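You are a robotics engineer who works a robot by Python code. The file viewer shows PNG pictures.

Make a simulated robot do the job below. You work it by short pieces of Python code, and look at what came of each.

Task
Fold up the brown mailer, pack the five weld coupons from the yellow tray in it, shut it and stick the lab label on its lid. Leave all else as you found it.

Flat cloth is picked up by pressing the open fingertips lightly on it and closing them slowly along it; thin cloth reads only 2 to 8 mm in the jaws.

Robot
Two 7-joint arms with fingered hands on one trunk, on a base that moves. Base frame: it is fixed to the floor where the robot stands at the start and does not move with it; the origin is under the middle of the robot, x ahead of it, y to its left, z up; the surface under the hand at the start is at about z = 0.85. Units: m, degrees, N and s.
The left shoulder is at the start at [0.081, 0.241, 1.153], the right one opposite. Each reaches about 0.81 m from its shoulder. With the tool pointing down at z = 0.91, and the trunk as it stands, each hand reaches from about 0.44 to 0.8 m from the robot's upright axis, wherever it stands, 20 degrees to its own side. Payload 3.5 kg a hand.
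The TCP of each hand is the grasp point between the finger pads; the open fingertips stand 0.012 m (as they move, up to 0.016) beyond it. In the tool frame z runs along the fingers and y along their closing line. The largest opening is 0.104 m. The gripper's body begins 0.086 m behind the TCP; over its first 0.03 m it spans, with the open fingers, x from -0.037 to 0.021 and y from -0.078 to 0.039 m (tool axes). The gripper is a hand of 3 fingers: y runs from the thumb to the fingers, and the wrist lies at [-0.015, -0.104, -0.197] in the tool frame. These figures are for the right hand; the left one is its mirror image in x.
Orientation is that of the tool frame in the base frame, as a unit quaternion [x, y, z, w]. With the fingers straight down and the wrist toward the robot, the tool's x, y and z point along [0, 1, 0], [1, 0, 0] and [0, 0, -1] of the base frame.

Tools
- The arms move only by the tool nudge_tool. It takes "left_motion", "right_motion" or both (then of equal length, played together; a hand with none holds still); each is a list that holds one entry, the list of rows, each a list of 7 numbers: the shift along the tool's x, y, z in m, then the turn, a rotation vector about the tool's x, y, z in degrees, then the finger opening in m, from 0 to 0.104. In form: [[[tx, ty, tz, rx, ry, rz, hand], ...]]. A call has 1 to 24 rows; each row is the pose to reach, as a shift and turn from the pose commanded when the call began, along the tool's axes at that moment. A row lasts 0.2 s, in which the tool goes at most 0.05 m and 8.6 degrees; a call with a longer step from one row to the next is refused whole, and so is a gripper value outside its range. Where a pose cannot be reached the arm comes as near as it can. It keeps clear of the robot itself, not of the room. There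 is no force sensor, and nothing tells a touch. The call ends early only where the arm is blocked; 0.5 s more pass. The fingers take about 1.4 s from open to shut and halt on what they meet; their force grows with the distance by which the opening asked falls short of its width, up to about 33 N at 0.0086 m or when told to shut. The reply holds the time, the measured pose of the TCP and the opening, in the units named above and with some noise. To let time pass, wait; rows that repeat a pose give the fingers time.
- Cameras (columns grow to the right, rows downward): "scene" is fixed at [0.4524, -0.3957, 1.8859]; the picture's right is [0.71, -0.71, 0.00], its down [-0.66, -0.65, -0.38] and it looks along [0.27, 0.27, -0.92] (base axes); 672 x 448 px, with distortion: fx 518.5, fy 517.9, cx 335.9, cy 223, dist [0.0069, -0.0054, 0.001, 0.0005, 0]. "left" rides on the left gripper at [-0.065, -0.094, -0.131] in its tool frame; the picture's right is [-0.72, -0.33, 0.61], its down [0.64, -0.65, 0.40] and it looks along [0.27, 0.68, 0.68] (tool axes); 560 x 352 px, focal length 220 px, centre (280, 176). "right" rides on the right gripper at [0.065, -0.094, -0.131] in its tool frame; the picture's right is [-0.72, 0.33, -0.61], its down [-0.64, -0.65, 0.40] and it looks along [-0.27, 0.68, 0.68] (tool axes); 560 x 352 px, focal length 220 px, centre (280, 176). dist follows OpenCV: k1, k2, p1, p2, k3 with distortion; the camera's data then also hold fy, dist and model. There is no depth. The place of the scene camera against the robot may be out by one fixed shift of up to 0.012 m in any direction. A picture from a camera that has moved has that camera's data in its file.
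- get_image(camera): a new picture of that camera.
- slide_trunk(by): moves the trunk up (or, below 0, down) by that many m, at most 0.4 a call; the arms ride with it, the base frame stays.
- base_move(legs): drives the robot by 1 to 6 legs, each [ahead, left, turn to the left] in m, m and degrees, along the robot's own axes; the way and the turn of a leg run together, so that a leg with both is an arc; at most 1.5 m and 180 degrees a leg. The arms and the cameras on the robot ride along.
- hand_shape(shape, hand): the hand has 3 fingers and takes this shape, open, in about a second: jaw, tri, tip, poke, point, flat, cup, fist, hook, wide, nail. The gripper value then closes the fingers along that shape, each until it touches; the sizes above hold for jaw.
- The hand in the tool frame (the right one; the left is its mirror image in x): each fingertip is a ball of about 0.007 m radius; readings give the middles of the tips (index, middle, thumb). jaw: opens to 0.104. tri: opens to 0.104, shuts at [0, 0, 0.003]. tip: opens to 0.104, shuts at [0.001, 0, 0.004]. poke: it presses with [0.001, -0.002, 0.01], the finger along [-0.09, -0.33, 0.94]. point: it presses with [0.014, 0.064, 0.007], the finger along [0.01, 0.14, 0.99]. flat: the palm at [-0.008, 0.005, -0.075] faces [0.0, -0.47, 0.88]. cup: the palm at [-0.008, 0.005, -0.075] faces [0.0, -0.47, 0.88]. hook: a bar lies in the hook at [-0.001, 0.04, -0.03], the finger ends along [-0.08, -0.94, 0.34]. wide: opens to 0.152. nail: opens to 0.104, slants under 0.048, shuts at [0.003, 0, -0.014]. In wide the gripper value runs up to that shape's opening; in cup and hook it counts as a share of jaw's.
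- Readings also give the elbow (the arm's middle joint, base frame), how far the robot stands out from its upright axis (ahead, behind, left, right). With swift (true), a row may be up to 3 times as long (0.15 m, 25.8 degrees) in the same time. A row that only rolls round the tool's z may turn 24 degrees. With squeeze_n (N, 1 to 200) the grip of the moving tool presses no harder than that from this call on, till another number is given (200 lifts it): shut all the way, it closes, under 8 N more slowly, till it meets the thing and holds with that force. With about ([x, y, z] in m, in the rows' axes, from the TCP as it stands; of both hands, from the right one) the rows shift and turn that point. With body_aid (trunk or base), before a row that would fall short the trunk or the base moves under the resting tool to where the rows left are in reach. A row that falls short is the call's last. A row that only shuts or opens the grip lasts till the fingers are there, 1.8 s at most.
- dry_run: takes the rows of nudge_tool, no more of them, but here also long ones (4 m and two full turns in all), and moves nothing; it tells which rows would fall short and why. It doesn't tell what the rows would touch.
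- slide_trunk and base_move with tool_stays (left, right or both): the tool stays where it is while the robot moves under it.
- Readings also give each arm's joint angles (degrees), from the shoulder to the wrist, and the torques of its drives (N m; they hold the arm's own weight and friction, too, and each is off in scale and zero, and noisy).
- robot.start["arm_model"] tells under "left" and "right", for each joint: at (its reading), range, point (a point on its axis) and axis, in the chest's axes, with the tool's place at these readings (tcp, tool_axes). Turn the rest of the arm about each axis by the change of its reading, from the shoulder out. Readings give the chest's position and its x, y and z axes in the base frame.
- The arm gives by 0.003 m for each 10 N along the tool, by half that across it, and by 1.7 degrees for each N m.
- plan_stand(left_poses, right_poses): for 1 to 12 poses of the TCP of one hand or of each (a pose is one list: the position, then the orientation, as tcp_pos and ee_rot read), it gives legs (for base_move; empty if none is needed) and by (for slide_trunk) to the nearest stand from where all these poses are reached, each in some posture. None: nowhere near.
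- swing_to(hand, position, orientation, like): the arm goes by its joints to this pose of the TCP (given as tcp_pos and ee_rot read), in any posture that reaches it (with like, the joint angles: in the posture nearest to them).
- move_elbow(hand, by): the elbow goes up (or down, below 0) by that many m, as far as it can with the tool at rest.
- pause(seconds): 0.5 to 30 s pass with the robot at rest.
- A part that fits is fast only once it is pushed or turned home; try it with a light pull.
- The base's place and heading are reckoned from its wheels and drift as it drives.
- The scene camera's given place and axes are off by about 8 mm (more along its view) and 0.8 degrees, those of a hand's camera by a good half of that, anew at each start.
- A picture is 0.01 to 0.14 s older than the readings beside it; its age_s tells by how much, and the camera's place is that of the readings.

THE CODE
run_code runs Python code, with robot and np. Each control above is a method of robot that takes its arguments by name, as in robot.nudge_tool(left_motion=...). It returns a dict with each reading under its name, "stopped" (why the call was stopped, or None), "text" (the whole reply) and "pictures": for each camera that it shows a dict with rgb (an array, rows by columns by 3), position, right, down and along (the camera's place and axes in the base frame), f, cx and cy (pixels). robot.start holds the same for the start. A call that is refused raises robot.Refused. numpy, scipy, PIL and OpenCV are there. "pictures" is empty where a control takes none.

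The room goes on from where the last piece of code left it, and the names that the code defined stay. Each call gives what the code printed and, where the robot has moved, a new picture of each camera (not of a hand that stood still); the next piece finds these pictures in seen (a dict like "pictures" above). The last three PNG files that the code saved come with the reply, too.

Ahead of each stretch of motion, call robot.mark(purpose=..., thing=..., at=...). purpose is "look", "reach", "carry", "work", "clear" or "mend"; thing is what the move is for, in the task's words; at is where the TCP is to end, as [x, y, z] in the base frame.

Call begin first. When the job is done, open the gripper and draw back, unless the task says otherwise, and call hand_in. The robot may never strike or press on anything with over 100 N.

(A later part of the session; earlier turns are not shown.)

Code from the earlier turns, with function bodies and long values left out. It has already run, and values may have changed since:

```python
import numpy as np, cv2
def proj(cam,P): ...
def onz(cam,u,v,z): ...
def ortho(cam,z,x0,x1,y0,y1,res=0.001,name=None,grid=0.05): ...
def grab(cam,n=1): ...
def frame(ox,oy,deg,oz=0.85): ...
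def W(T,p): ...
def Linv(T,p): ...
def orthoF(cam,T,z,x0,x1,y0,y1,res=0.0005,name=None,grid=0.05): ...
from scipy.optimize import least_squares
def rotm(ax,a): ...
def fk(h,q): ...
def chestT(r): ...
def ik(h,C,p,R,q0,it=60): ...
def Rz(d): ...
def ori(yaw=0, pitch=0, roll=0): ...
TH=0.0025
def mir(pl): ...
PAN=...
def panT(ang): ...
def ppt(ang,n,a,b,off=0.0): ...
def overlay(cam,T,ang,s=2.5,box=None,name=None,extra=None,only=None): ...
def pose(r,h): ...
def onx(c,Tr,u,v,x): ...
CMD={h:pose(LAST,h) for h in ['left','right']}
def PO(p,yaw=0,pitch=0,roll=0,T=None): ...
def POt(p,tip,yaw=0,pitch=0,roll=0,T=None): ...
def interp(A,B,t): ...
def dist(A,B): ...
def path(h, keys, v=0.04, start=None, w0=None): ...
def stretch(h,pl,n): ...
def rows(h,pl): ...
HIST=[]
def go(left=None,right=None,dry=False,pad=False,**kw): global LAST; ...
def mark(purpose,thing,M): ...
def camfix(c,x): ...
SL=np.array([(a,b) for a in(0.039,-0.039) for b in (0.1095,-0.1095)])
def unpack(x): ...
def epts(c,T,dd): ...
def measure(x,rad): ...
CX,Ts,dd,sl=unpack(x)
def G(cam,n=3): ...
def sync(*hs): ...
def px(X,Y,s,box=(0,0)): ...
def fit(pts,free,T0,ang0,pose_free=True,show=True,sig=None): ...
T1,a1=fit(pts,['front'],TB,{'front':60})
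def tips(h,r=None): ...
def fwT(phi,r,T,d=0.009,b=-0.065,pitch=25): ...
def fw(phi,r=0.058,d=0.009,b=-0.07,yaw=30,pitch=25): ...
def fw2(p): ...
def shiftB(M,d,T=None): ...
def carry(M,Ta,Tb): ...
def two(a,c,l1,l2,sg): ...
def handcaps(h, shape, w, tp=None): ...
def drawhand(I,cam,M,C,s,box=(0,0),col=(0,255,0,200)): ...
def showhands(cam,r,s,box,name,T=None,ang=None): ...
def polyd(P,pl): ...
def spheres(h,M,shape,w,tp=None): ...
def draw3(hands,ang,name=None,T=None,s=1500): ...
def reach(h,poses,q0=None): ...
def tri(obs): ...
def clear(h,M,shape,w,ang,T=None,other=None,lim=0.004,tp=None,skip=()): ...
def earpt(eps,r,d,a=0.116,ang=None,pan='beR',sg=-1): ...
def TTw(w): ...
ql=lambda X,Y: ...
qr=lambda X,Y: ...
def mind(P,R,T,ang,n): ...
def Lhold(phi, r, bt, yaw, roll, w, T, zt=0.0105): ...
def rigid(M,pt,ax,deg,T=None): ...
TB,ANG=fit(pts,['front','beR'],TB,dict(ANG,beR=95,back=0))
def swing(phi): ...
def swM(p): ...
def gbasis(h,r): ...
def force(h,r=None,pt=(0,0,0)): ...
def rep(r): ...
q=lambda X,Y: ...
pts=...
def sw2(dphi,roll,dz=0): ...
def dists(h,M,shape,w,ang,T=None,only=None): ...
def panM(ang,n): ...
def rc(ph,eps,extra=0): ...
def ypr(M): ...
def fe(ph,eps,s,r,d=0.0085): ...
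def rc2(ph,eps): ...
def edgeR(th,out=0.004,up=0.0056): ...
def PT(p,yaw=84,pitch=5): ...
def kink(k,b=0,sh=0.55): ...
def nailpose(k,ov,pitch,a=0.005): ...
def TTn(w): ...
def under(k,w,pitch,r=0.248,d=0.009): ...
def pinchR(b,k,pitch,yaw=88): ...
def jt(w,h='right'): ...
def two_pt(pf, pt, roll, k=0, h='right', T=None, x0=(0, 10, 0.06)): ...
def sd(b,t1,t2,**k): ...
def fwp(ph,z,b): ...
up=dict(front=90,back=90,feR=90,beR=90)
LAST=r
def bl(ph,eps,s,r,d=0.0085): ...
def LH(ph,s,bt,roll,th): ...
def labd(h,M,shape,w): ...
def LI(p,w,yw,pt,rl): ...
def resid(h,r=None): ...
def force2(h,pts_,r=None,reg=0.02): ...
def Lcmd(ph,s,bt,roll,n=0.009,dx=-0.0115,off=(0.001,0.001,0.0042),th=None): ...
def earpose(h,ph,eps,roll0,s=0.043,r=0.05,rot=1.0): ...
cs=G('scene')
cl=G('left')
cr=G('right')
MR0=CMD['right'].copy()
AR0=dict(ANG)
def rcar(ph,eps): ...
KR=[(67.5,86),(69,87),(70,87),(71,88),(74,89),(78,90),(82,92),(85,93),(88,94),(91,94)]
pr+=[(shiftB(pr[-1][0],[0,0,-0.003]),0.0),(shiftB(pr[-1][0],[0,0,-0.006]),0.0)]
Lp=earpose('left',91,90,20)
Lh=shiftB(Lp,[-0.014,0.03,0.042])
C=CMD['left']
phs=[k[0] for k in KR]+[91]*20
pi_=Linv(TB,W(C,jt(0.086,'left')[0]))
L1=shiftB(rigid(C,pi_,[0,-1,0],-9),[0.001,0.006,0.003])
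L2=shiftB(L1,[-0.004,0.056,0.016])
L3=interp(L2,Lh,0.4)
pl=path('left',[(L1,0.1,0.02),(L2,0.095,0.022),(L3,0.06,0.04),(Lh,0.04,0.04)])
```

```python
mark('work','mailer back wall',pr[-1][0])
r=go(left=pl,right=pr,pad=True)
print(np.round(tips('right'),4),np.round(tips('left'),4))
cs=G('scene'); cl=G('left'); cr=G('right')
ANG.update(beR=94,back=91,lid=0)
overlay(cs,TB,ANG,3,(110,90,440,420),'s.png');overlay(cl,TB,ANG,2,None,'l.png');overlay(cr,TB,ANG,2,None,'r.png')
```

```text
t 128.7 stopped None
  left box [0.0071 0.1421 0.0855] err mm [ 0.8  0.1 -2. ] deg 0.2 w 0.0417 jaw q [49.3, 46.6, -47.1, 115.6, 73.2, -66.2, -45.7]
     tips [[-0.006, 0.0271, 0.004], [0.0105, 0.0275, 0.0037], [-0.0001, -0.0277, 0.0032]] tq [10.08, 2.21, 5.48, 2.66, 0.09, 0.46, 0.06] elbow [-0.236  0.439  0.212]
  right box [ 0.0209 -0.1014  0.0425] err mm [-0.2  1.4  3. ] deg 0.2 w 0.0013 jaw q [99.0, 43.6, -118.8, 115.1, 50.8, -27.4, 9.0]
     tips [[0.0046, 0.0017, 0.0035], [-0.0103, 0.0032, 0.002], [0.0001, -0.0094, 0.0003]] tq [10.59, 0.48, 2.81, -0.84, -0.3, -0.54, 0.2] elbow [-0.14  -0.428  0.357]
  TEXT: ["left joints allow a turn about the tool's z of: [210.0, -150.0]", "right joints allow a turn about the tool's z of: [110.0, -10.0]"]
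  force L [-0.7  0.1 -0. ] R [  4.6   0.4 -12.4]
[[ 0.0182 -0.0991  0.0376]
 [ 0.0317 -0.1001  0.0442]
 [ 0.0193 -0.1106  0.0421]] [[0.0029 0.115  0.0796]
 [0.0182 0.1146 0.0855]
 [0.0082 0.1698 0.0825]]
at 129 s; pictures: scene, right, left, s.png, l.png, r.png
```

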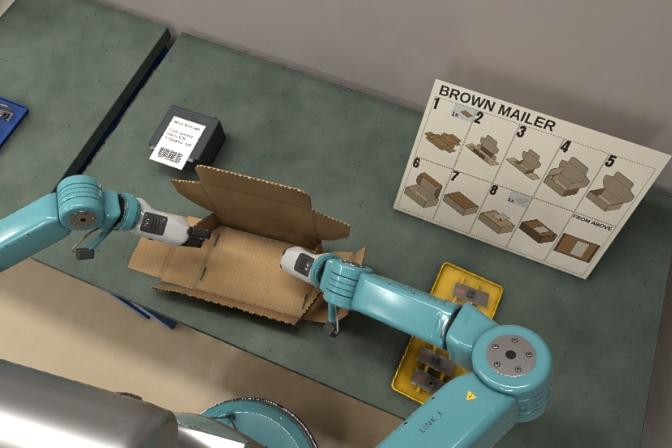

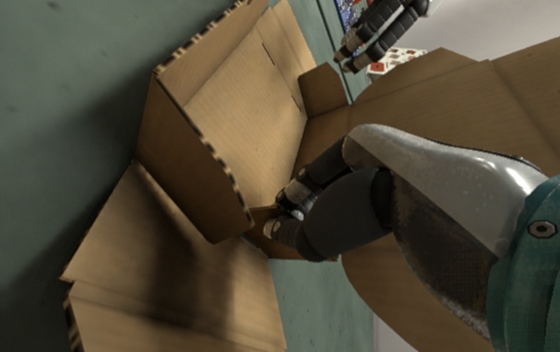

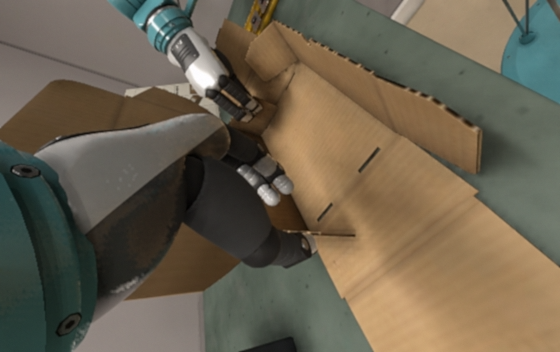

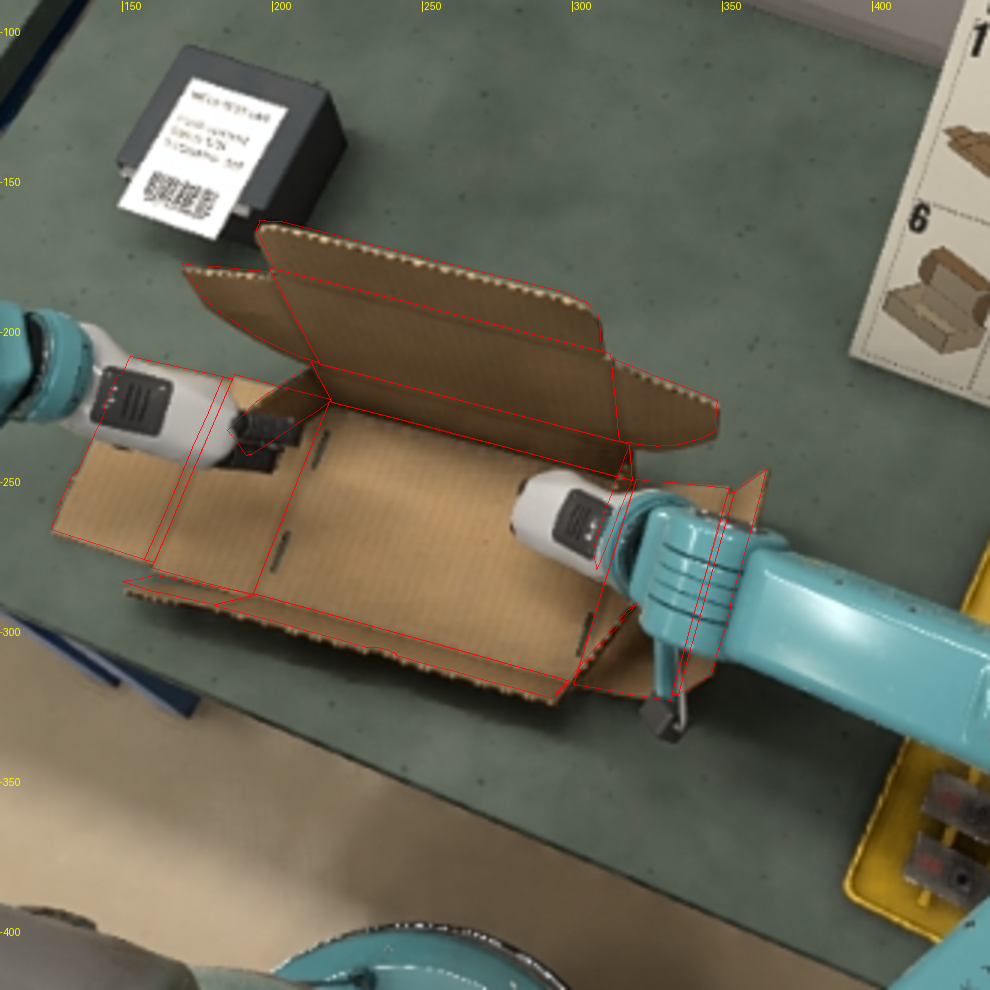

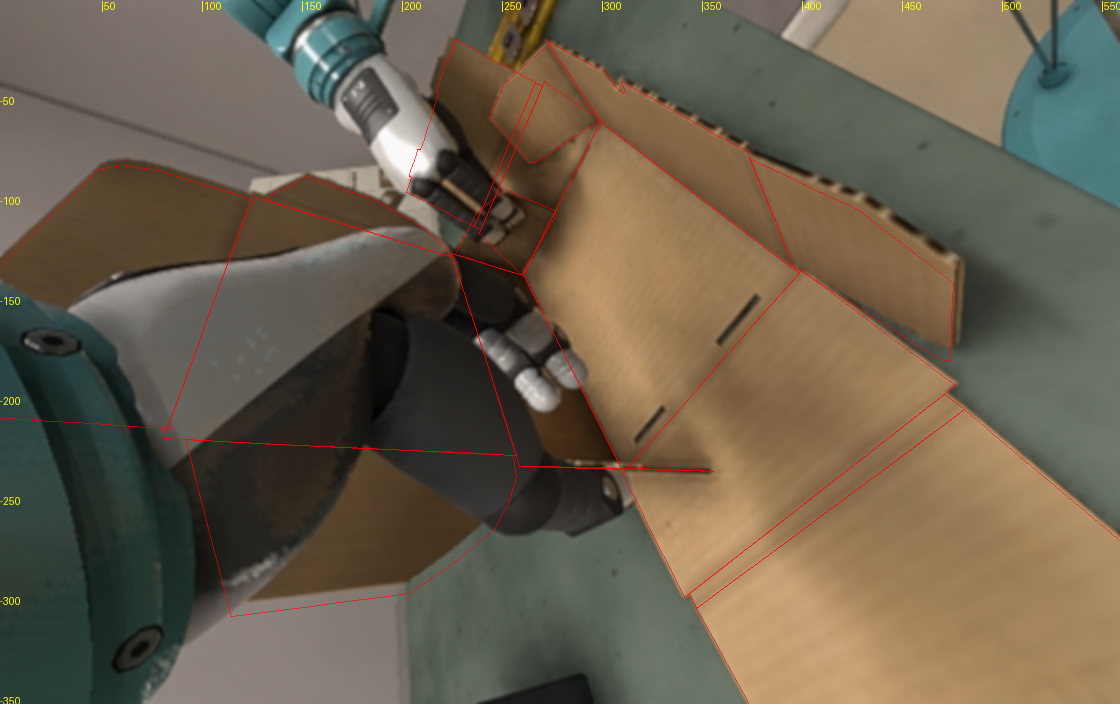

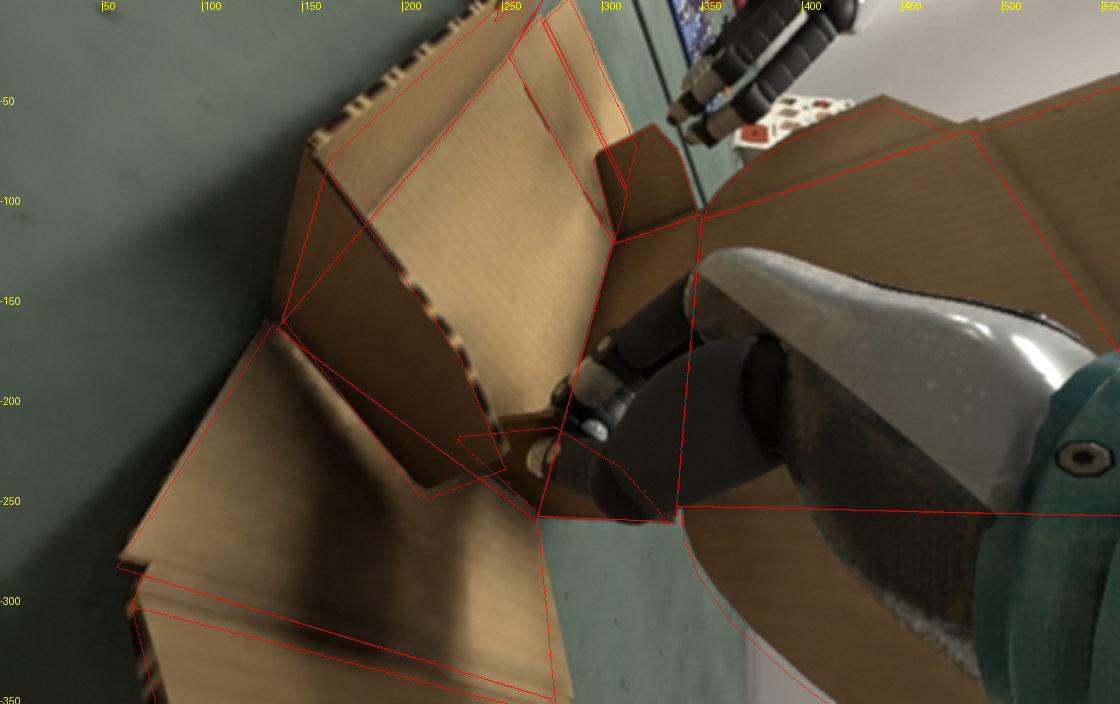

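```python
def slotc(cam,T,a,b,rad=None):
    im=np.asarray(cam['rgb']).astype(float); P=[W(T,[a+da,b+db,0.0015]) for da,db in [(-0.02,-0.008),(0.02,-0.008),(0.02,0.008),(-0.02,0.008)]]
    uv=np.array([proj(cam,p) for p in P]); m=np.zeros(im.shape[:2],np.uint8); cv2.fillPoly(m,[np.round(uv).astype(np.int32)],1)
    g=im[...,0]; v=g[m>0]; bg=np.percentile(v,70); wgt=np.clip((bg-g)-0.35*(bg-v.min()),0,None)*m
    yy,xx=np.nonzero(wgt); ww=wgt[yy,xx]; return np.array([(xx*ww).sum(),(yy*ww).sum()])/ww.sum()
import cv2
ref=camfix(HIST[-3]['pictures']['scene'],CX['scene']) if 'rgb' in HIST[-3]['pictures']['scene'] else None
SL=[(0.039,0.1095),(-0.039,0.1095),(-0.039,-0.1095)]
bias={s:slotc(ref,TB,*s)-proj(ref,W(TB,[*s,0.0015])) for s in SL}; print({k:np.round(v,2) for k,v in bias.items()})
pts=[(cs,'base',*s,slotc(cs,TB,*s)-bias[s]) for s in SL]
T1,_=fit(pts,[],TB,ANG)
T2,_=fit([(cl,'base',*s,slotc(cl,T1,*s)) for s in SL[:2]],[],TB,ANG,sig=[100,100,0.3])
```

```text
Traceback (most recent call last):
  File "code94", line 8, in <module>
    ref=camfix(HIST[-3]['pictures']['scene'],CX['scene']) if 'rgb' in HIST[-3]['pictures']['scene'] else None
                                                                      ~~~~~~~~~~~~~~~~~~~~^^^^^^^^^
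KeyError: 'scene'
at 129 s; pictures: none, as the robot has not moved
```

```python
SL=[(0.039,0.1095),(-0.039,0.1095),(-0.039,-0.1095)]
old={SL[0]:np.array([110+323/3,90+445/3])-0.33,SL[1]:np.array([110+283/3,90+548/3])-0.33,SL[2]:np.array([110+587/3,90+631/3])-0.33}
for s in SL: print(np.round(slotc(cs,TB,*s),1),np.round(old[s],1),np.round(proj(cs,W(TB,[*s,0.0015])),1))
T0,_=fit([(cs,'base',*s,slotc(cs,TB,*s)) for s in SL],[],TB,ANG)
T2,_=fit([(cl,'base',*s,slotc(cl,TB,*s)) for s in SL[:2]],[],TB,ANG,sig=[100,100,0.3])
T3,_=fit([(cl,'base',*s,slotc(cl,TB,*s)) for s in SL[:2]]+[(cl,'outL',-0.0755,0.188,(478,191.5)),(cl,'outL',0.0755,0.188,(341,298)),(cr,'outR',-0.0755,-0.188,(60,277)),(cr,'base',-0.074,-0.1145,(135,160))],['outR'],TB,ANG)
```

```text
[216.9 235.9] [217.3 238. ] [215.8 238.5]
[203.3 272.3] [204.  272.3] [202.5 272.3]
[305.8 298.3] [305.3 300. ] [303.8 299.9]
shift [ 3.4 -1.6  0.5] {} res [[-0.1, 1.8], [0.6, -0.8], [-0.4, -0.2]]
shift [ 0.2 -3.4  0. ] {} res [[1.0, -1.3], [-0.3, 1.1]]
shift [-1.4 -0.7 -0.3] {'outR': np.float64(28.9)} res [[2.4, -0.2], [2.0, 2.1], [-0.4, 0.4], [0.7, -0.7], [-0.2, -0.2], [-0.1, 2.6]]
at 129 s; pictures: none, as the robot has not moved
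```

```python
from scipy.ndimage import map_coordinates, gaussian_filter
def redness(cam):
    if 'rho' not in cam:
        im=gaussian_filter(np.asarray(cam['rgb']).astype(float),(0.6,0.6,0)); cam['rho']=(im[...,0]-im[...,1])
    return cam['rho']
def edgeobs(cam,T,ang,pan,p0,p1,n=6,rng=7):
    Tp=T@panT(ang)[pan]; c=np.mean(PAN[pan][3],0); rho=redness(cam); out=[]
    d=np.array(p1,float)-p0; nn=np.array([d[1],-d[0]])/np.linalg.norm(d)
    if nn@(np.array(p0)-c)<0: nn=-nn
    for t in (np.arange(n)+0.5)/n:
        p=np.array(p0)+t*d; u=proj(cam,W(Tp,[*p,TH/2])); tv=proj(cam,W(Tp,[*(p+d*0.01),TH/2]))-u; nv=np.array([tv[1],-tv[0]])/np.linalg.norm(tv)
        if nv@(proj(cam,W(Tp,[*(p+nn*0.002),TH/2]))-u)<0: nv=-nv
        z=max((0,TH),key=lambda z:nv@proj(cam,W(Tp,[*p,z]))); u=proj(cam,W(Tp,[*p,z]))
        s=np.arange(-rng,rng+0.01,0.25); Q=u+s[:,None]*nv
        if Q.min()<1 or Q[:,0].max()>rho.shape[1]-2 or Q[:,1].max()>rho.shape[0]-2: continue
        v=map_coordinates(rho,[Q[:,1],Q[:,0]],order=1); hi,lo=np.median(v[:8]),np.median(v[-8:])
        if hi-lo<10 or lo>4: continue
        k=np.nonzero(v>(hi+lo)/2)[0].max()
        out.append((cam,pan,np.array([*p,z]),u+s[k]*nv,nv))
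    return out
def efit(edges,free,T0,ang0,pose_free=True,rng=7,it=2,sig=None):
    T,a=T0,dict(ang0)
    def mk(x):
        return (T0@frame(x[0]/1000,x[1]/1000,x[2],0) if pose_free else T0),dict(ang0,**{n:x[3+i] for i,n in enumerate(free)})
    x=np.r_[0,0,0,[ang0.get(n,0) for n in free]].astype(float)
    for _ in range(it):
        ob=[o for e in edges for o in edgeobs(e[0],T,a,*e[1:],rng=rng)]
        def f(x):
            T,a=mk(x); Ts=panT(a)
            return np.r_[[nv@(proj(c,W(T@Ts[n],p))-uv) for c,n,p,uv,nv in ob],x[:3]*(0.02 if sig is None else 1/np.array(sig)),[(x[3+i]-ang0.get(n,0))*0.005 for i,n in enumerate(free)]]
        so=least_squares(f,x,loss='soft_l1'); x=so.x; T,a=mk(x)
    print('n',len(ob),'shift',np.round(x[:3],2),{n:round(a[n],1) for n in free},'rms',round(float(np.sqrt(np.mean(so.fun[:len(ob)]**2))),2)); return T,a
EL=[('inL',(-0.0715,0.197),(-0.0685,0.264)),('inL',(0.0715,0.197),(0.0685,0.264)),('outL',(0.0755,0.15),(0.0755,0.186)),('inL',(-0.024,0.266),(0.024,0.266)),('inL',(-0.067,0.266),(-0.054,0.266))]
_=efit([(cs,)+e for e in EL]+[(cs,'outR',(-0.0755,-0.125),(-0.0755,-0.185))],['outR'],TB,ANG,rng=5)
_=efit([(cl,)+e for e in EL]+[(cl,'outL',(-0.0755,0.15),(-0.0755,0.186))],[],TB,ANG,sig=[100,2,0.3])
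_=efit([(cr,'outR',(-0.0755,-0.12),(-0.0755,-0.185)),(cr,'outR',(0.0755,-0.12),(0.0755,-0.185))],[],TB,dict(ANG,outR=27),sig=[100,1,0.3])
```

```text
n 33 shift [-1.92 -1.51 -0.21] {'outR': np.float64(30.3)} rms 0.35
n 16 shift [-0.74  0.18  0.01] {} rms 0.52
n 12 shift [-4.64  1.78  0.97] {} rms 1.21
at 129 s; pictures: none, as the robot has not moved
```

```python
TB=TB@frame(-0.0017,0.0007,0,0); ANG.update(front=66.5,outR=27)
def tshift(M,d): N=M.copy(); N[:3,3]+=M[:3,:3]@np.array(d,float); return N
Lp=tshift(earpose('left',91,100,20,s=0.042,r=0.048,rot=0.7),[0,0.003,0]); print(ypr(Lp),np.round(Linv(TB,Lp[:3,3]),4))
Ld=PO([0.0255,0.139,0.047],-90,0,20)
K=[(Ld,0.04,0.016),(shiftB(Lp,[0,0.008,0]),0.016,0.011),(Lp,0.0,0.004)]
pl=path('left',K); pl+=[pl[-1]]*2; pl+=[(shiftB(Lp,[0,0,-0.0035]),0.0),(shiftB(Lp,[0,0,-0.007]),0.0)]
for M,w in pl[:4]: print(np.round(Linv(TB,M[:3,3]),3),clear('left',M,'jaw',w,ANG,lim=0.006,skip=('LABEL',)))
print(clear('left',Lp,'jaw',0.0,dict(ANG,beL=100),lim=0.01,skip=('LABEL',)),reach('left',[m for m,w in pl]))
pr=path('right',[(rigid(CMD['right'],[0.074,-0.112,0],[0,0,1],4),0.0,0.002)])
mark('work','mailer back left ear',Lp)
r=go(left=pl,right=pr,pad=True)
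print(np.round(tips('right'),4),np.round(tips('left'),4))
cs=G('scene'); cl=G('left'); cr=G('right')
ANG.update(beR=93,beL=100)
overlay(cs,TB,ANG,3,(110,90,440,420),'s.png');overlay(cl,TB,ANG,2,None,'l.png');overlay(cr,TB,ANG,2,None,'r.png')
```

```text
[-83.   0.  20.] [0.0235 0.1003 0.0446]
[0.014 0.141 0.074] 
[0.02  0.14  0.061] thumb1|beL:4
[0.025 0.139 0.047] 
[0.025 0.129 0.046] thumb1|beL:-6 thumb2|beL:-4
thumb1|beL:-5 thumb2|beL:1 index1|beL:2 middle1|beL:2 index2|beL:4 middle2|beL:5 [30, 33, 35, 34, 33, 32, 32, 33, 33, 33, 33, 33]
t 131.5 stopped None
  left box [0.0222 0.0984 0.0405] err mm [-1.3 -1.9  2.9] deg 0.3 w 0.0023 jaw q [46.4, 37.7, -51.6, 111.0, 58.1, -62.9, -36.3]
     tips [[-0.0049, -0.0002, 0.0008], [0.012, 0.0012, 0.0023], [-0.0003, -0.0113, 0.0017]] tq [7.12, 1.47, 3.1, 1.68, -0.12, 0.39, 0.05] elbow [-0.223  0.402  0.179]
  right box [ 0.023  -0.1076  0.0435] err mm [ 0.6 -0.5  4. ] deg 0.3 w 0.0012 jaw q [102.6, 42.9, -123.5, 113.4, 57.7, -22.0, 1.1]
     tips [[0.0046, 0.0017, 0.0035], [-0.0104, 0.0019, 0.0014], [-0.0006, -0.0089, 0.0007]] tq [9.42, -0.71, 2.45, 1.88, 0.11, -0.16, 0.38] elbow [-0.142 -0.429  0.368]
  TEXT: ["left joints allow a turn about the tool's z of: [200.0, -110.0]", "right joints allow a turn about the tool's z of: [120.0, 0.0]"]
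  force L [ 2.7 -2.9 -8.5] R [ -1.3   0.9 -10.3]
[[ 0.02   -0.1056  0.0386]
 [ 0.0333 -0.1068  0.0458]
 [ 0.0228 -0.1166  0.043 ]] [[0.0179 0.0981 0.038 ]
 [0.0343 0.0987 0.0425]
 [0.0211 0.1097 0.0388]]
at 131 s; pictures: scene, right, left, s.png, l.png, r.png
```

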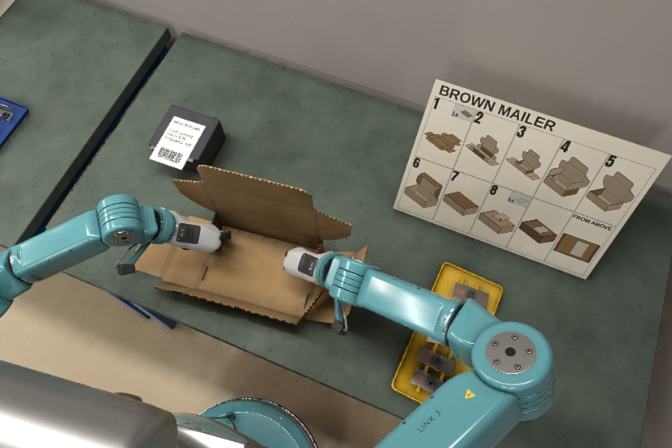

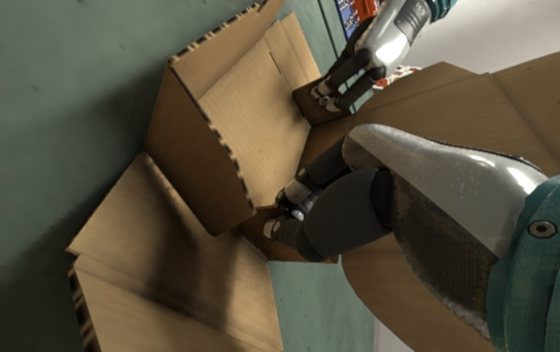

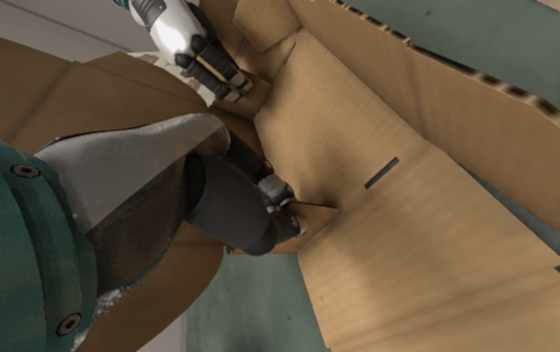

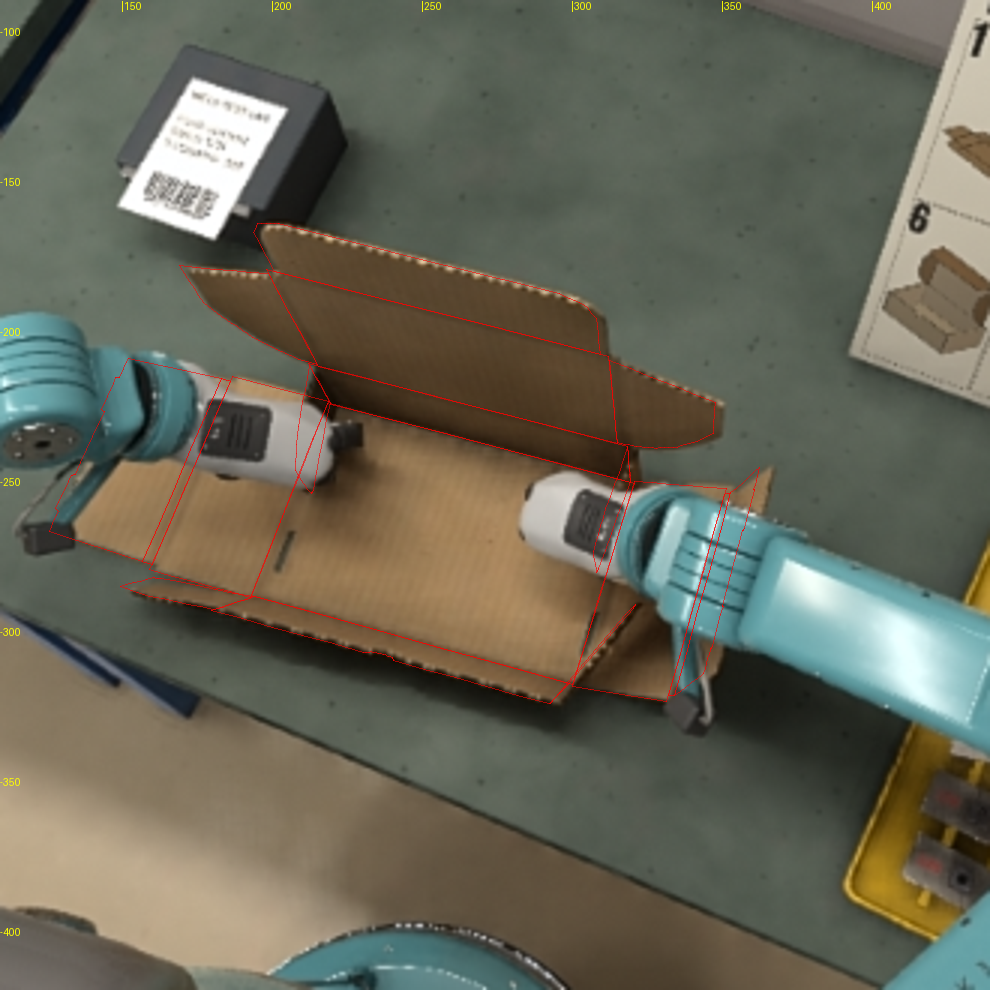

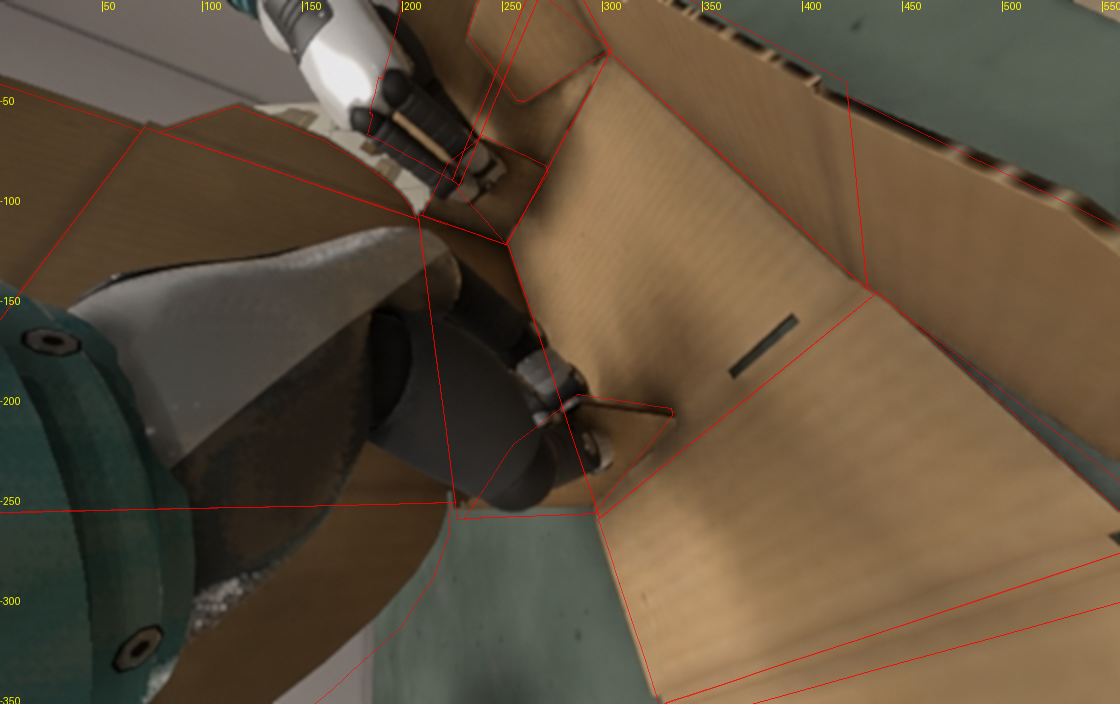

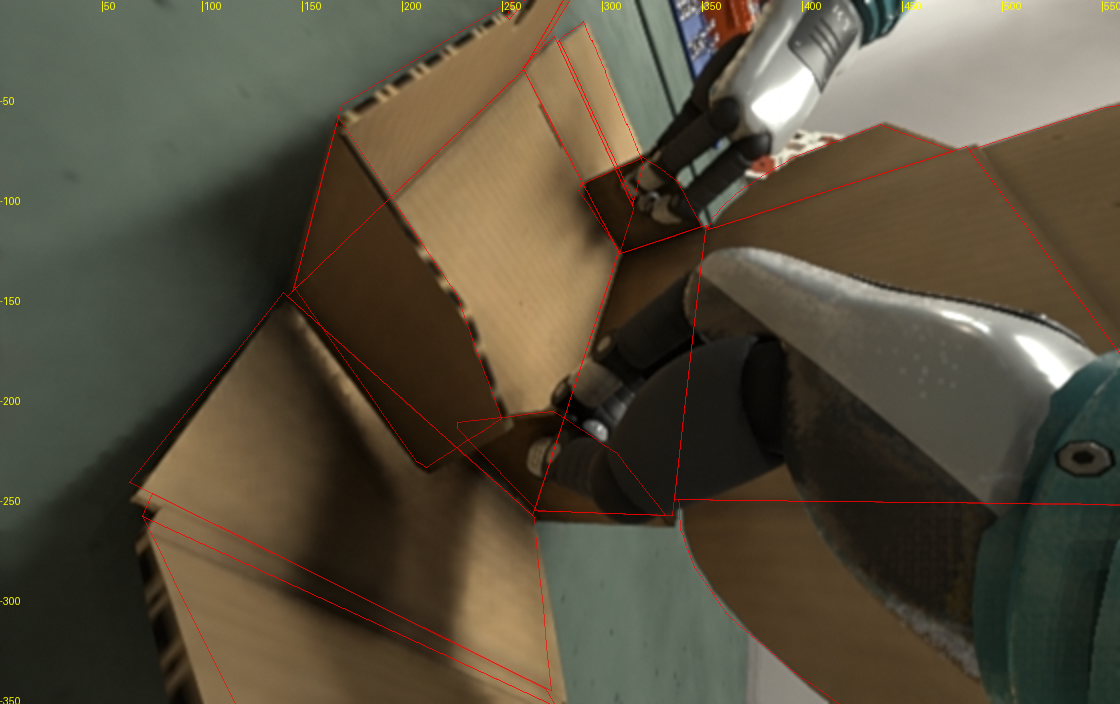

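```python
TB=TB@frame(0.0005,-0.0012,0,0); ANG.update(front=67,outR=25,stR=27,inR=22,beR=92)
OLp=('left',CMD['left'],'jaw',0.0)
S=[(sd(25,27,22),0,np.array([-0.008,-0.197,0.024]),[-0.114,-0.178,0.032],42),
   (sd(25,27,22),0,np.array([-0.008,-0.186,0.0225]),[-0.114,-0.167,0.032],42),
   (sd(45,27,22,feR=72),0,ppt(sd(45,27,22),'outR',-0.008,-0.18,-0.0105),[-0.116,-0.145,0.044],42),
   (sd(65,27,22,feR=80),0,ppt(sd(65,27,22),'outR',-0.008,-0.177,-0.0085),[-0.116,-0.118,0.052],42),
   (sd(82,27,22,feR=87),0,ppt(sd(82,27,22),'outR',-0.008,-0.176,-0.0085),[-0.114,-0.099,0.054],42),
   (sd(86,27,22,front=90,feR=90),0,ppt(sd(86,27,22),'outR',-0.008,-0.176,-0.0085),fwp(90,0.056,-0.097),42)]
K3=[]
for A_,k,pf,pt,roll in S:
    M,w,yp=two_pt(pf,np.array(pt),roll,k); K3.append((M,w))
    print(A_['outR'],np.round(pf,3),'w',round(w,3),yp,roll,'wrist',np.round(Linv(TB,W(M,[-0.015,-0.104,-0.197])),3),clear('right',M,'jaw',w,A_,lim=0.004,other=OLp))
C=CMD['right']
R1=tshift(C,[0,0,0.0]); R1=shiftB(C,[0,0,0.005]); R2=shiftB(C,[-0.014,0.0,0.05]); R3=PO([-0.03,-0.17,0.155],48,0,5); R4=shiftB(K3[0][0],[0,-0.035,0.075]); R4=interp(R4,R3,0.15)
K=[(R1,0.012,0.003),(R2,0.03,0.025),(R3,0.07,0.04),(R4,K3[0][1],0.04),(shiftB(K3[0][0],[0,-0.012,0.022]),K3[0][1],0.03),(K3[0][0],K3[0][1],0.02)]
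pr=path('right',K); print(len(pr))
for M,w in pr: print(np.round(Linv(TB,M[:3,3]),3),round(w,3),clear('right',M,'jaw',w,ANG,lim=0.005,other=OLp))
print(reach('right',[m for m,w in pr]+[m for m,w in K3]))
```

```text
25 [-0.008 -0.197  0.024] w 0.093 [-13.  -6.] 42 wrist [-0.182 -0.311  0.175] 
25 [-0.008 -0.186  0.022] w 0.093 [-13.  -7.] 42 wrist [-0.18  -0.3    0.175] index1|stR:2 index1|outR:2 index2|stR:3 index2|inR:3 index1|inR:3 middle1|table:4
45 [-0.008 -0.168  0.04 ] w 0.095 [-15.  -4.] 42 wrist [-0.192 -0.274  0.185] index1|outR:2 index1|stR:2 index2|stR:3 index2|outR:3
65 [-0.008 -0.149  0.054] w 0.097 [-19.  -0.] 42 wrist [-0.207 -0.24   0.19 ] index1|outR:0 index1|stR:4
82 [-0.008 -0.131  0.061] w 0.096 [-20.   2.] 42 wrist [-0.214 -0.217  0.19 ] index1|outR:0
86 [-0.008 -0.127  0.062] w 0.065 [-26.   2.] 42 wrist [-0.208 -0.197  0.192] thumb1|front:-1 index1|outR:0
23
[ 0.022 -0.106  0.042] 0.006 thumb1|beR:-3 thumb2|beR:2
[ 0.022 -0.106  0.045] 0.012 thumb1|beR:-0 thumb2|beR:4
[ 0.015 -0.106  0.067] 0.021 
[ 0.008 -0.106  0.09 ] 0.03 
[ 0.002 -0.117  0.1  ] 0.037 
[-0.005 -0.127  0.111] 0.043 
[-0.011 -0.138  0.122] 0.05 
[-0.017 -0.149  0.133] 0.057 
[-0.024 -0.159  0.144] 0.063 
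[-0.03  -0.17   0.155] 0.07 
[-0.033 -0.176  0.15 ] 0.073 
[-0.037 -0.182  0.144] 0.076 
[-0.04  -0.188  0.139] 0.079 
[-0.044 -0.194  0.133] 0.081 
[-0.047 -0.2    0.128] 0.084 
[-0.05  -0.206  0.122] 0.087 middle1|inR:-0
[-0.054 -0.212  0.117] 0.09 index1|inR:2 middle1|inR:4
[-0.057 -0.218  0.111] 0.093 index1|inR:2
[-0.059 -0.213  0.091] 0.093 index1|inR:4
[-0.06  -0.209  0.071] 0.093 
[-0.062 -0.204  0.05 ] 0.093 
[-0.062 -0.198  0.039] 0.093 
[-0.062 -0.192  0.028] 0.093 
[31, 31, 27, 24, 22, 21, 19, 18, 17, 16, 15, 13, 12, 10, 9, 7, 6, 5, 6, 7, 8, 9, 10, 10, 10, 6, 2, 2, 3]
at 131 s; pictures: none, as the robot has not moved
```

```python
R3=PO([-0.03,-0.185,0.16],46,0,6); R4=shiftB(K3[0][0],[0,-0.05,0.085]); R4=interp(R4,R3,0.12)
K=[(R1,0.012,0.003),(R2,0.03,0.025),(R3,0.07,0.04),(R4,K3[0][1],0.04),(shiftB(K3[0][0],[0,-0.02,0.024]),K3[0][1],0.03),(K3[0][0],K3[0][1],0.02)]
pr=path('right',K); print(len(pr))
for M,w in pr[4:]:
    c=clear('right',M,'jaw',w,ANG,lim=0.008,other=OLp)
    if c: print(np.round(Linv(TB,M[:3,3]),3),round(w,3),c)
S2=[(sd(90,32,25,**up),0,'inR',0.203,-0.006,fwp(90,0.06,-0.096),42),
   (sd(90,48,37,**up),0,'inR',0.206,-0.006,fwp(90,0.06,-0.094),22),
   (sd(90,62,45,**up),1,'inR',0.203,-0.006,fwp(90,0.06,-0.09),5),
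   (sd(90,73,62,**up),1,'inR',0.213,-0.006,fwp(90,0.056,-0.088),-5),
   (sd(90,84,78,**up),1,'inR',0.224,-0.006,fwp(90,0.05,-0.088),-12),
   (sd(90,90,90,**up),1,'inR',0.229,-0.006,fwp(90,0.046,-0.088),-14)]
K4=[two_pt(ppt(A_,pn,a,-b,-0.0085),np.array(pt),roll,k)[:2] for A_,k,pn,b,a,pt,roll in S2]
q=LAST['right_joint angles']; C_=chestT(LAST)
for M,w in pr[::3]+K3+K4:
    q,ep,er,mg,pts=ik('right',C_,M[:3,3],M[:3,:3],q,40); print(np.round(q),round(ep*1000,1),round(mg))
r_=robot.dry_run(right_motion=rows('right',pr[1::2]+K3+K4)); print(r_['text'])
```

```text
23
[-0.062 -0.192  0.028] 0.093 middle1|table:5
[ 83.  48. -99. 113.  63. -36. -15.] 0.0 31
[ 81.  51. -88. 120.  66. -46. -15.] 0.0 24
[ 80.  59. -80. 125.  72. -52.   2.] 0.0 19
[ 81.  68. -73. 128.  82. -58.  17.] 0.0 16
[ 72.  78. -72. 132.  75. -46.  37.] 0.0 12
[ 63.  87. -72. 136.  62. -35.  65.] 0.0 8
[ 53.  89. -75. 138.  33. -29. 102.] 0.0 6
[ 37.  79. -70. 135.  10. -33. 120.] 0.0 9
[ 28.  75. -62. 134.  10. -35. 117.] 0.0 10
[ 24.  72. -56. 134.  13. -38. 113.] 0.0 10
[ 17.  66. -48. 138.   9. -47. 111.] 0.0 6
[ 11.  56. -43. 142.   2. -58. 107.] 0.0 2
[  8.  48. -41. 142.  -3. -63. 102.] 0.0 2
[  6.  38. -38. 141.  -7. -70.  98.] 0.0 3
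[  1.  43. -39. 139. -19. -49.  93.] 0.0 5
[ 12.  34. -46. 142. -16. -77.  72.] 0.0 2
[ 15.  22. -47. 140. -19. -89.  49.] 0.0 4
[ 12.   6. -40. 135. -21. -96.  25.] 0.0 9
[  12.   -9.  -33.  126.  -31. -103.    8.] 0.0 12
[  14.  -14.  -32.  121.  -36. -107.    9.] 0.0 8
every row is in reach
right fingertips at the last pose, as now bent (base frame): [[0.577, -0.14, 0.892], [0.585, -0.153, 0.896], [0.57, -0.15, 0.896]]
at 131 s; pictures: scene
```

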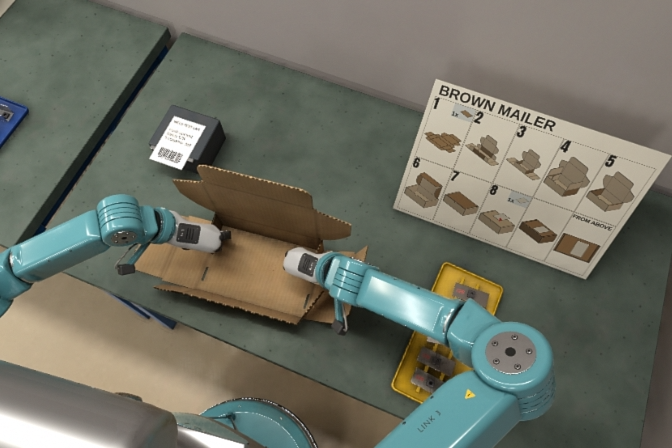

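```python
pl=path('left',[(shiftB(CMD['left'],[0,0.001,-0.005]),0.0,0.003)])
mark('reach','mailer right side wall',K3[0][0])
r=go(left=pl,right=pr,pad=True)
print(np.round(tips('right'),4),np.round(tips('left'),4))
cs=G('scene'); cl=G('left'); cr=G('right')
overlay(cs,TB,ANG,3,(110,90,440,420),'s.png');overlay(cl,TB,ANG,2,None,'l.png');overlay(cr,TB,ANG,2,None,'r.png')
```

```text
t 137.1 stopped None
  left box [0.0225 0.1005 0.0411] err mm [-0.4 -2.1  8.5] deg 0.5 w 0.0023 jaw q [46.3, 37.9, -51.5, 111.2, 58.1, -62.6, -36.4]
     tips [[-0.0049, -0.0002, 0.0008], [0.0136, 0.0012, 0.0014], [0.0009, -0.0099, 0.0005]] tq [4.87, 2.6, 1.58, -0.47, -0.47, -0.47, 0.0] elbow [-0.222  0.408  0.175]
  right box [-0.0618 -0.1919  0.0279] err mm [ 0.2 -0.1 -0.5] deg 0.3 w 0.0921 jaw q [82.5, 74.6, -121.7, 133.9, -5.8, -35.1, 142.4]
     tips [[0.0057, 0.0524, 0.0039], [-0.0115, 0.0538, 0.0041], [0.0003, -0.0537, 0.0021]] tq [7.92, 1.18, 4.59, 3.52, -0.53, 0.26, 0.21] elbow [-0.277 -0.527  0.322]
  TEXT: ["left joints allow a turn about the tool's z of: [200.0, -110.0]", "right joints allow a turn about the tool's z of: [170.0, -20.0]"]
  force L [  3.7  -1.6 -14.9] R [ 2.7  2.9 -3.3]
[[-0.0094 -0.1971  0.0236]
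 [-0.012  -0.2095  0.0119]
 [-0.1136 -0.1781  0.0318]] [[0.0182 0.1002 0.0386]
 [0.0358 0.1009 0.0445]
 [0.0224 0.1104 0.0409]]
at 137 s; pictures: scene, right, s.png, l.png, r.png
```

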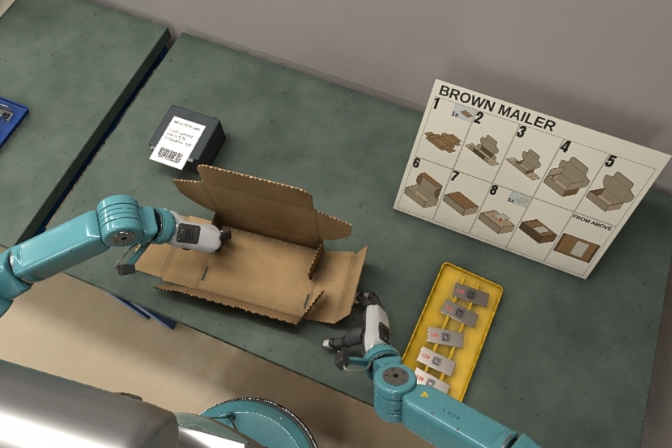

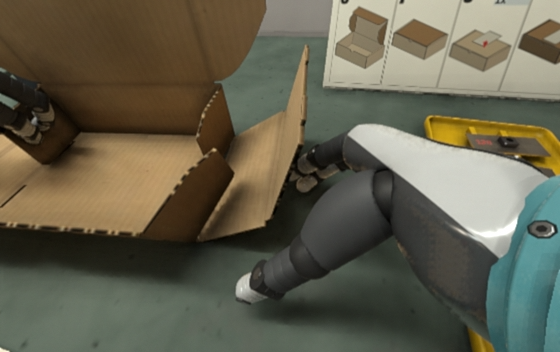

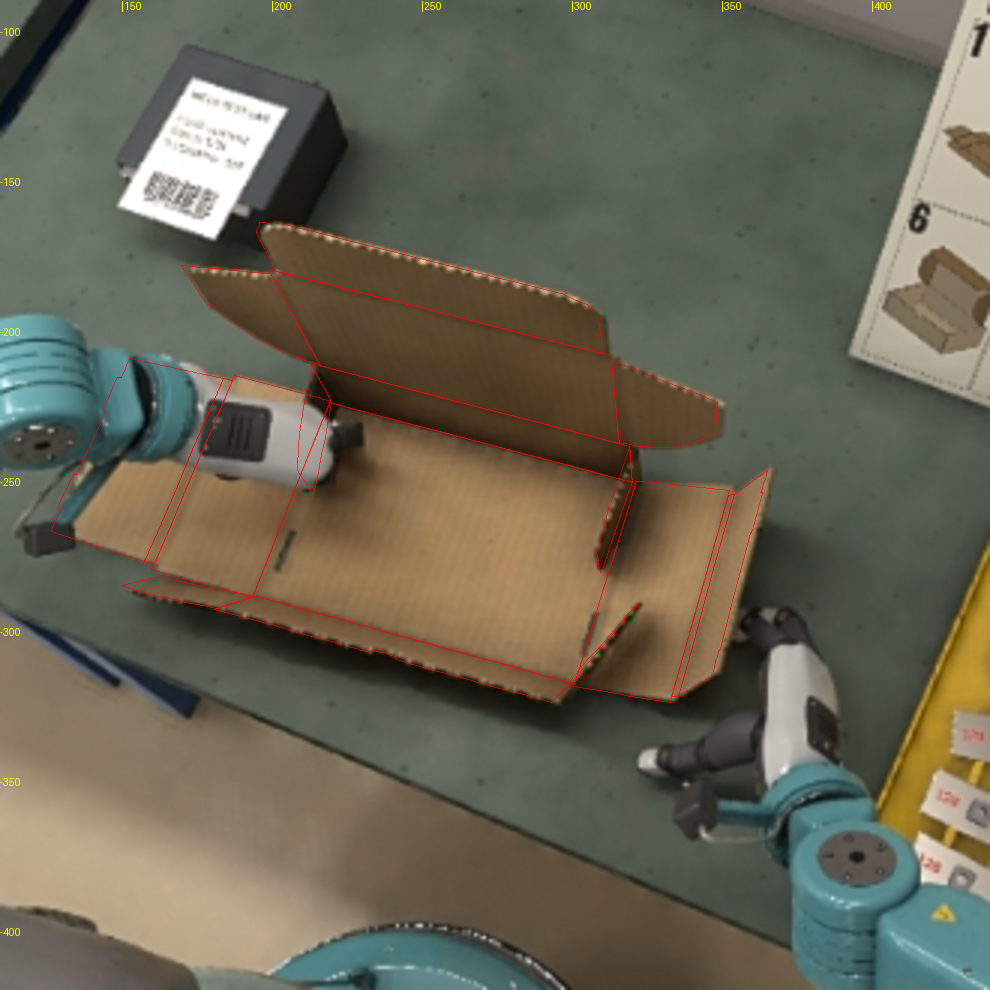

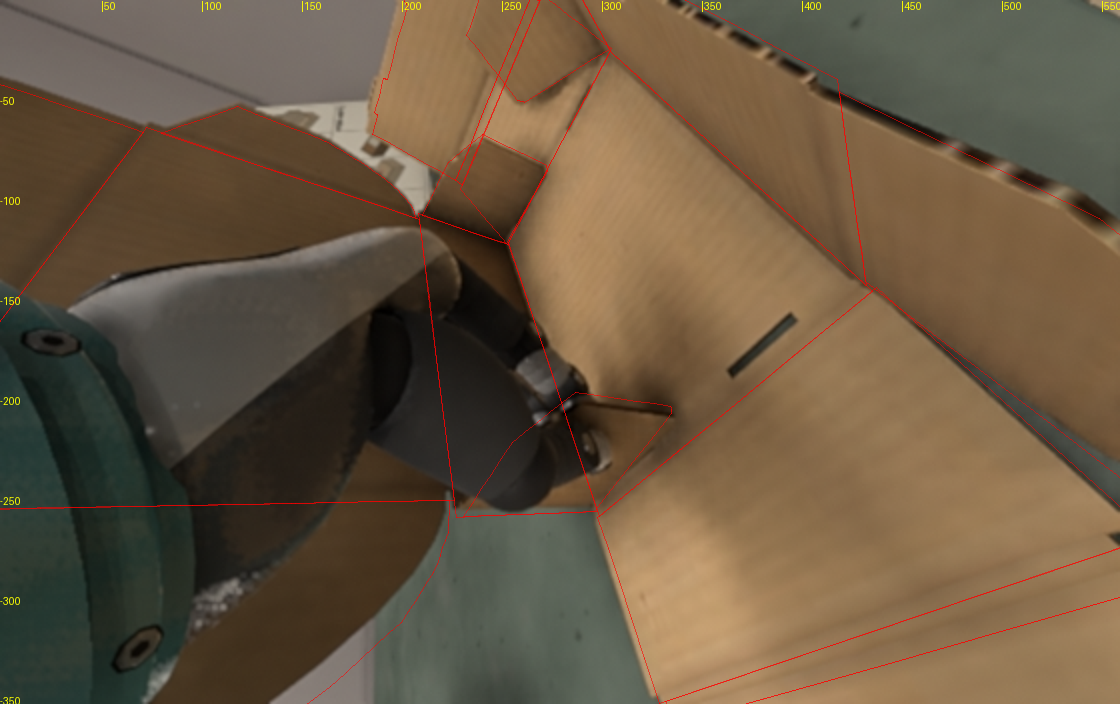

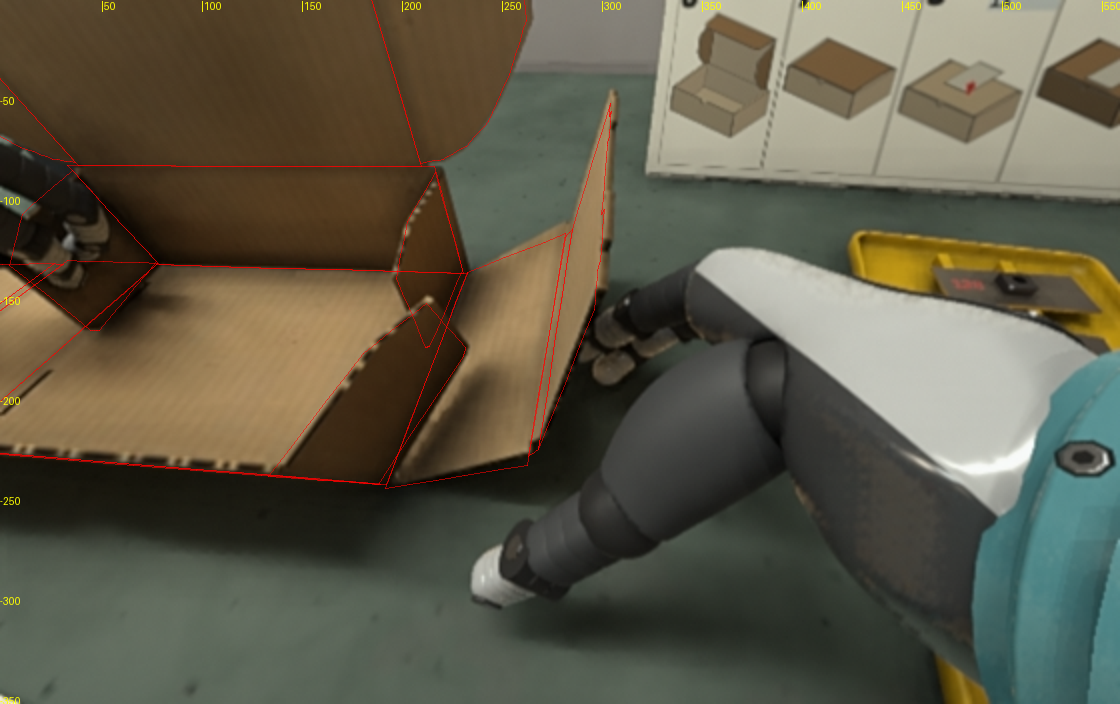

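```python
w0=K3[0][1]
K=[(M,w0,0.013) for M,w in K3[1:5]]
pr=path('right',K); print(len(pr))
mark('work','mailer right side wall',K3[4][0])
r=go(right=pr)
print(np.round(tips('right'),4),np.round(tips('left'),4))
cs=G('scene'); cl=G('left'); cr=G('right')
A_=sd(82,27,22,feR=87)
overlay(cs,TB,A_,3,(110,90,440,420),'s.png');overlay(cl,TB,A_,2,None,'l.png');overlay(cr,TB,A_,2,None,'r.png')
```

```text
7
t 138.9 stopped None
  left box [0.0228 0.1005 0.0412] err mm [-0.2 -2.   8.6] deg 0.6 w 0.0023 jaw q [46.2, 37.9, -51.5, 111.1, 58.0, -62.6, -36.5]
     tips [[-0.0049, -0.0002, 0.0008], [0.0136, 0.0012, 0.0014], [0.0009, -0.0099, 0.0005]] tq [4.35, 2.39, 1.58, -0.82, -0.3, -0.25, -0.07] elbow [-0.225  0.404  0.178]
  right box [-0.0618 -0.1215  0.058 ] err mm [ 0.7 -2.1  0.1] deg 0.6 w 0.0921 jaw q [75.7, 57.1, -116.5, 142.4, -11.4, -69.3, 149.6]
     tips [[0.0047, 0.0539, 0.0045], [-0.0115, 0.0538, 0.0041], [0.0004, -0.0553, 0.0032]] tq [9.27, -0.09, 4.77, 6.05, -1.2, 0.66, 0.25] elbow [-0.206 -0.481  0.281]
  TEXT: ["right joints allow a turn about the tool's z of: [80.0, -90.0]"]
  force L [  4.9  -2.9 -16. ] R [-0.5  3.1  1.1]
[[-0.009  -0.1342  0.0596]
 [-0.0131 -0.1458  0.049 ]
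 [-0.1127 -0.1     0.0541]] [[0.0185 0.1002 0.0387]
 [0.0361 0.101  0.0446]
 [0.0226 0.1105 0.041 ]]
at 139 s; pictures: scene, right, s.png, l.png, r.png
```

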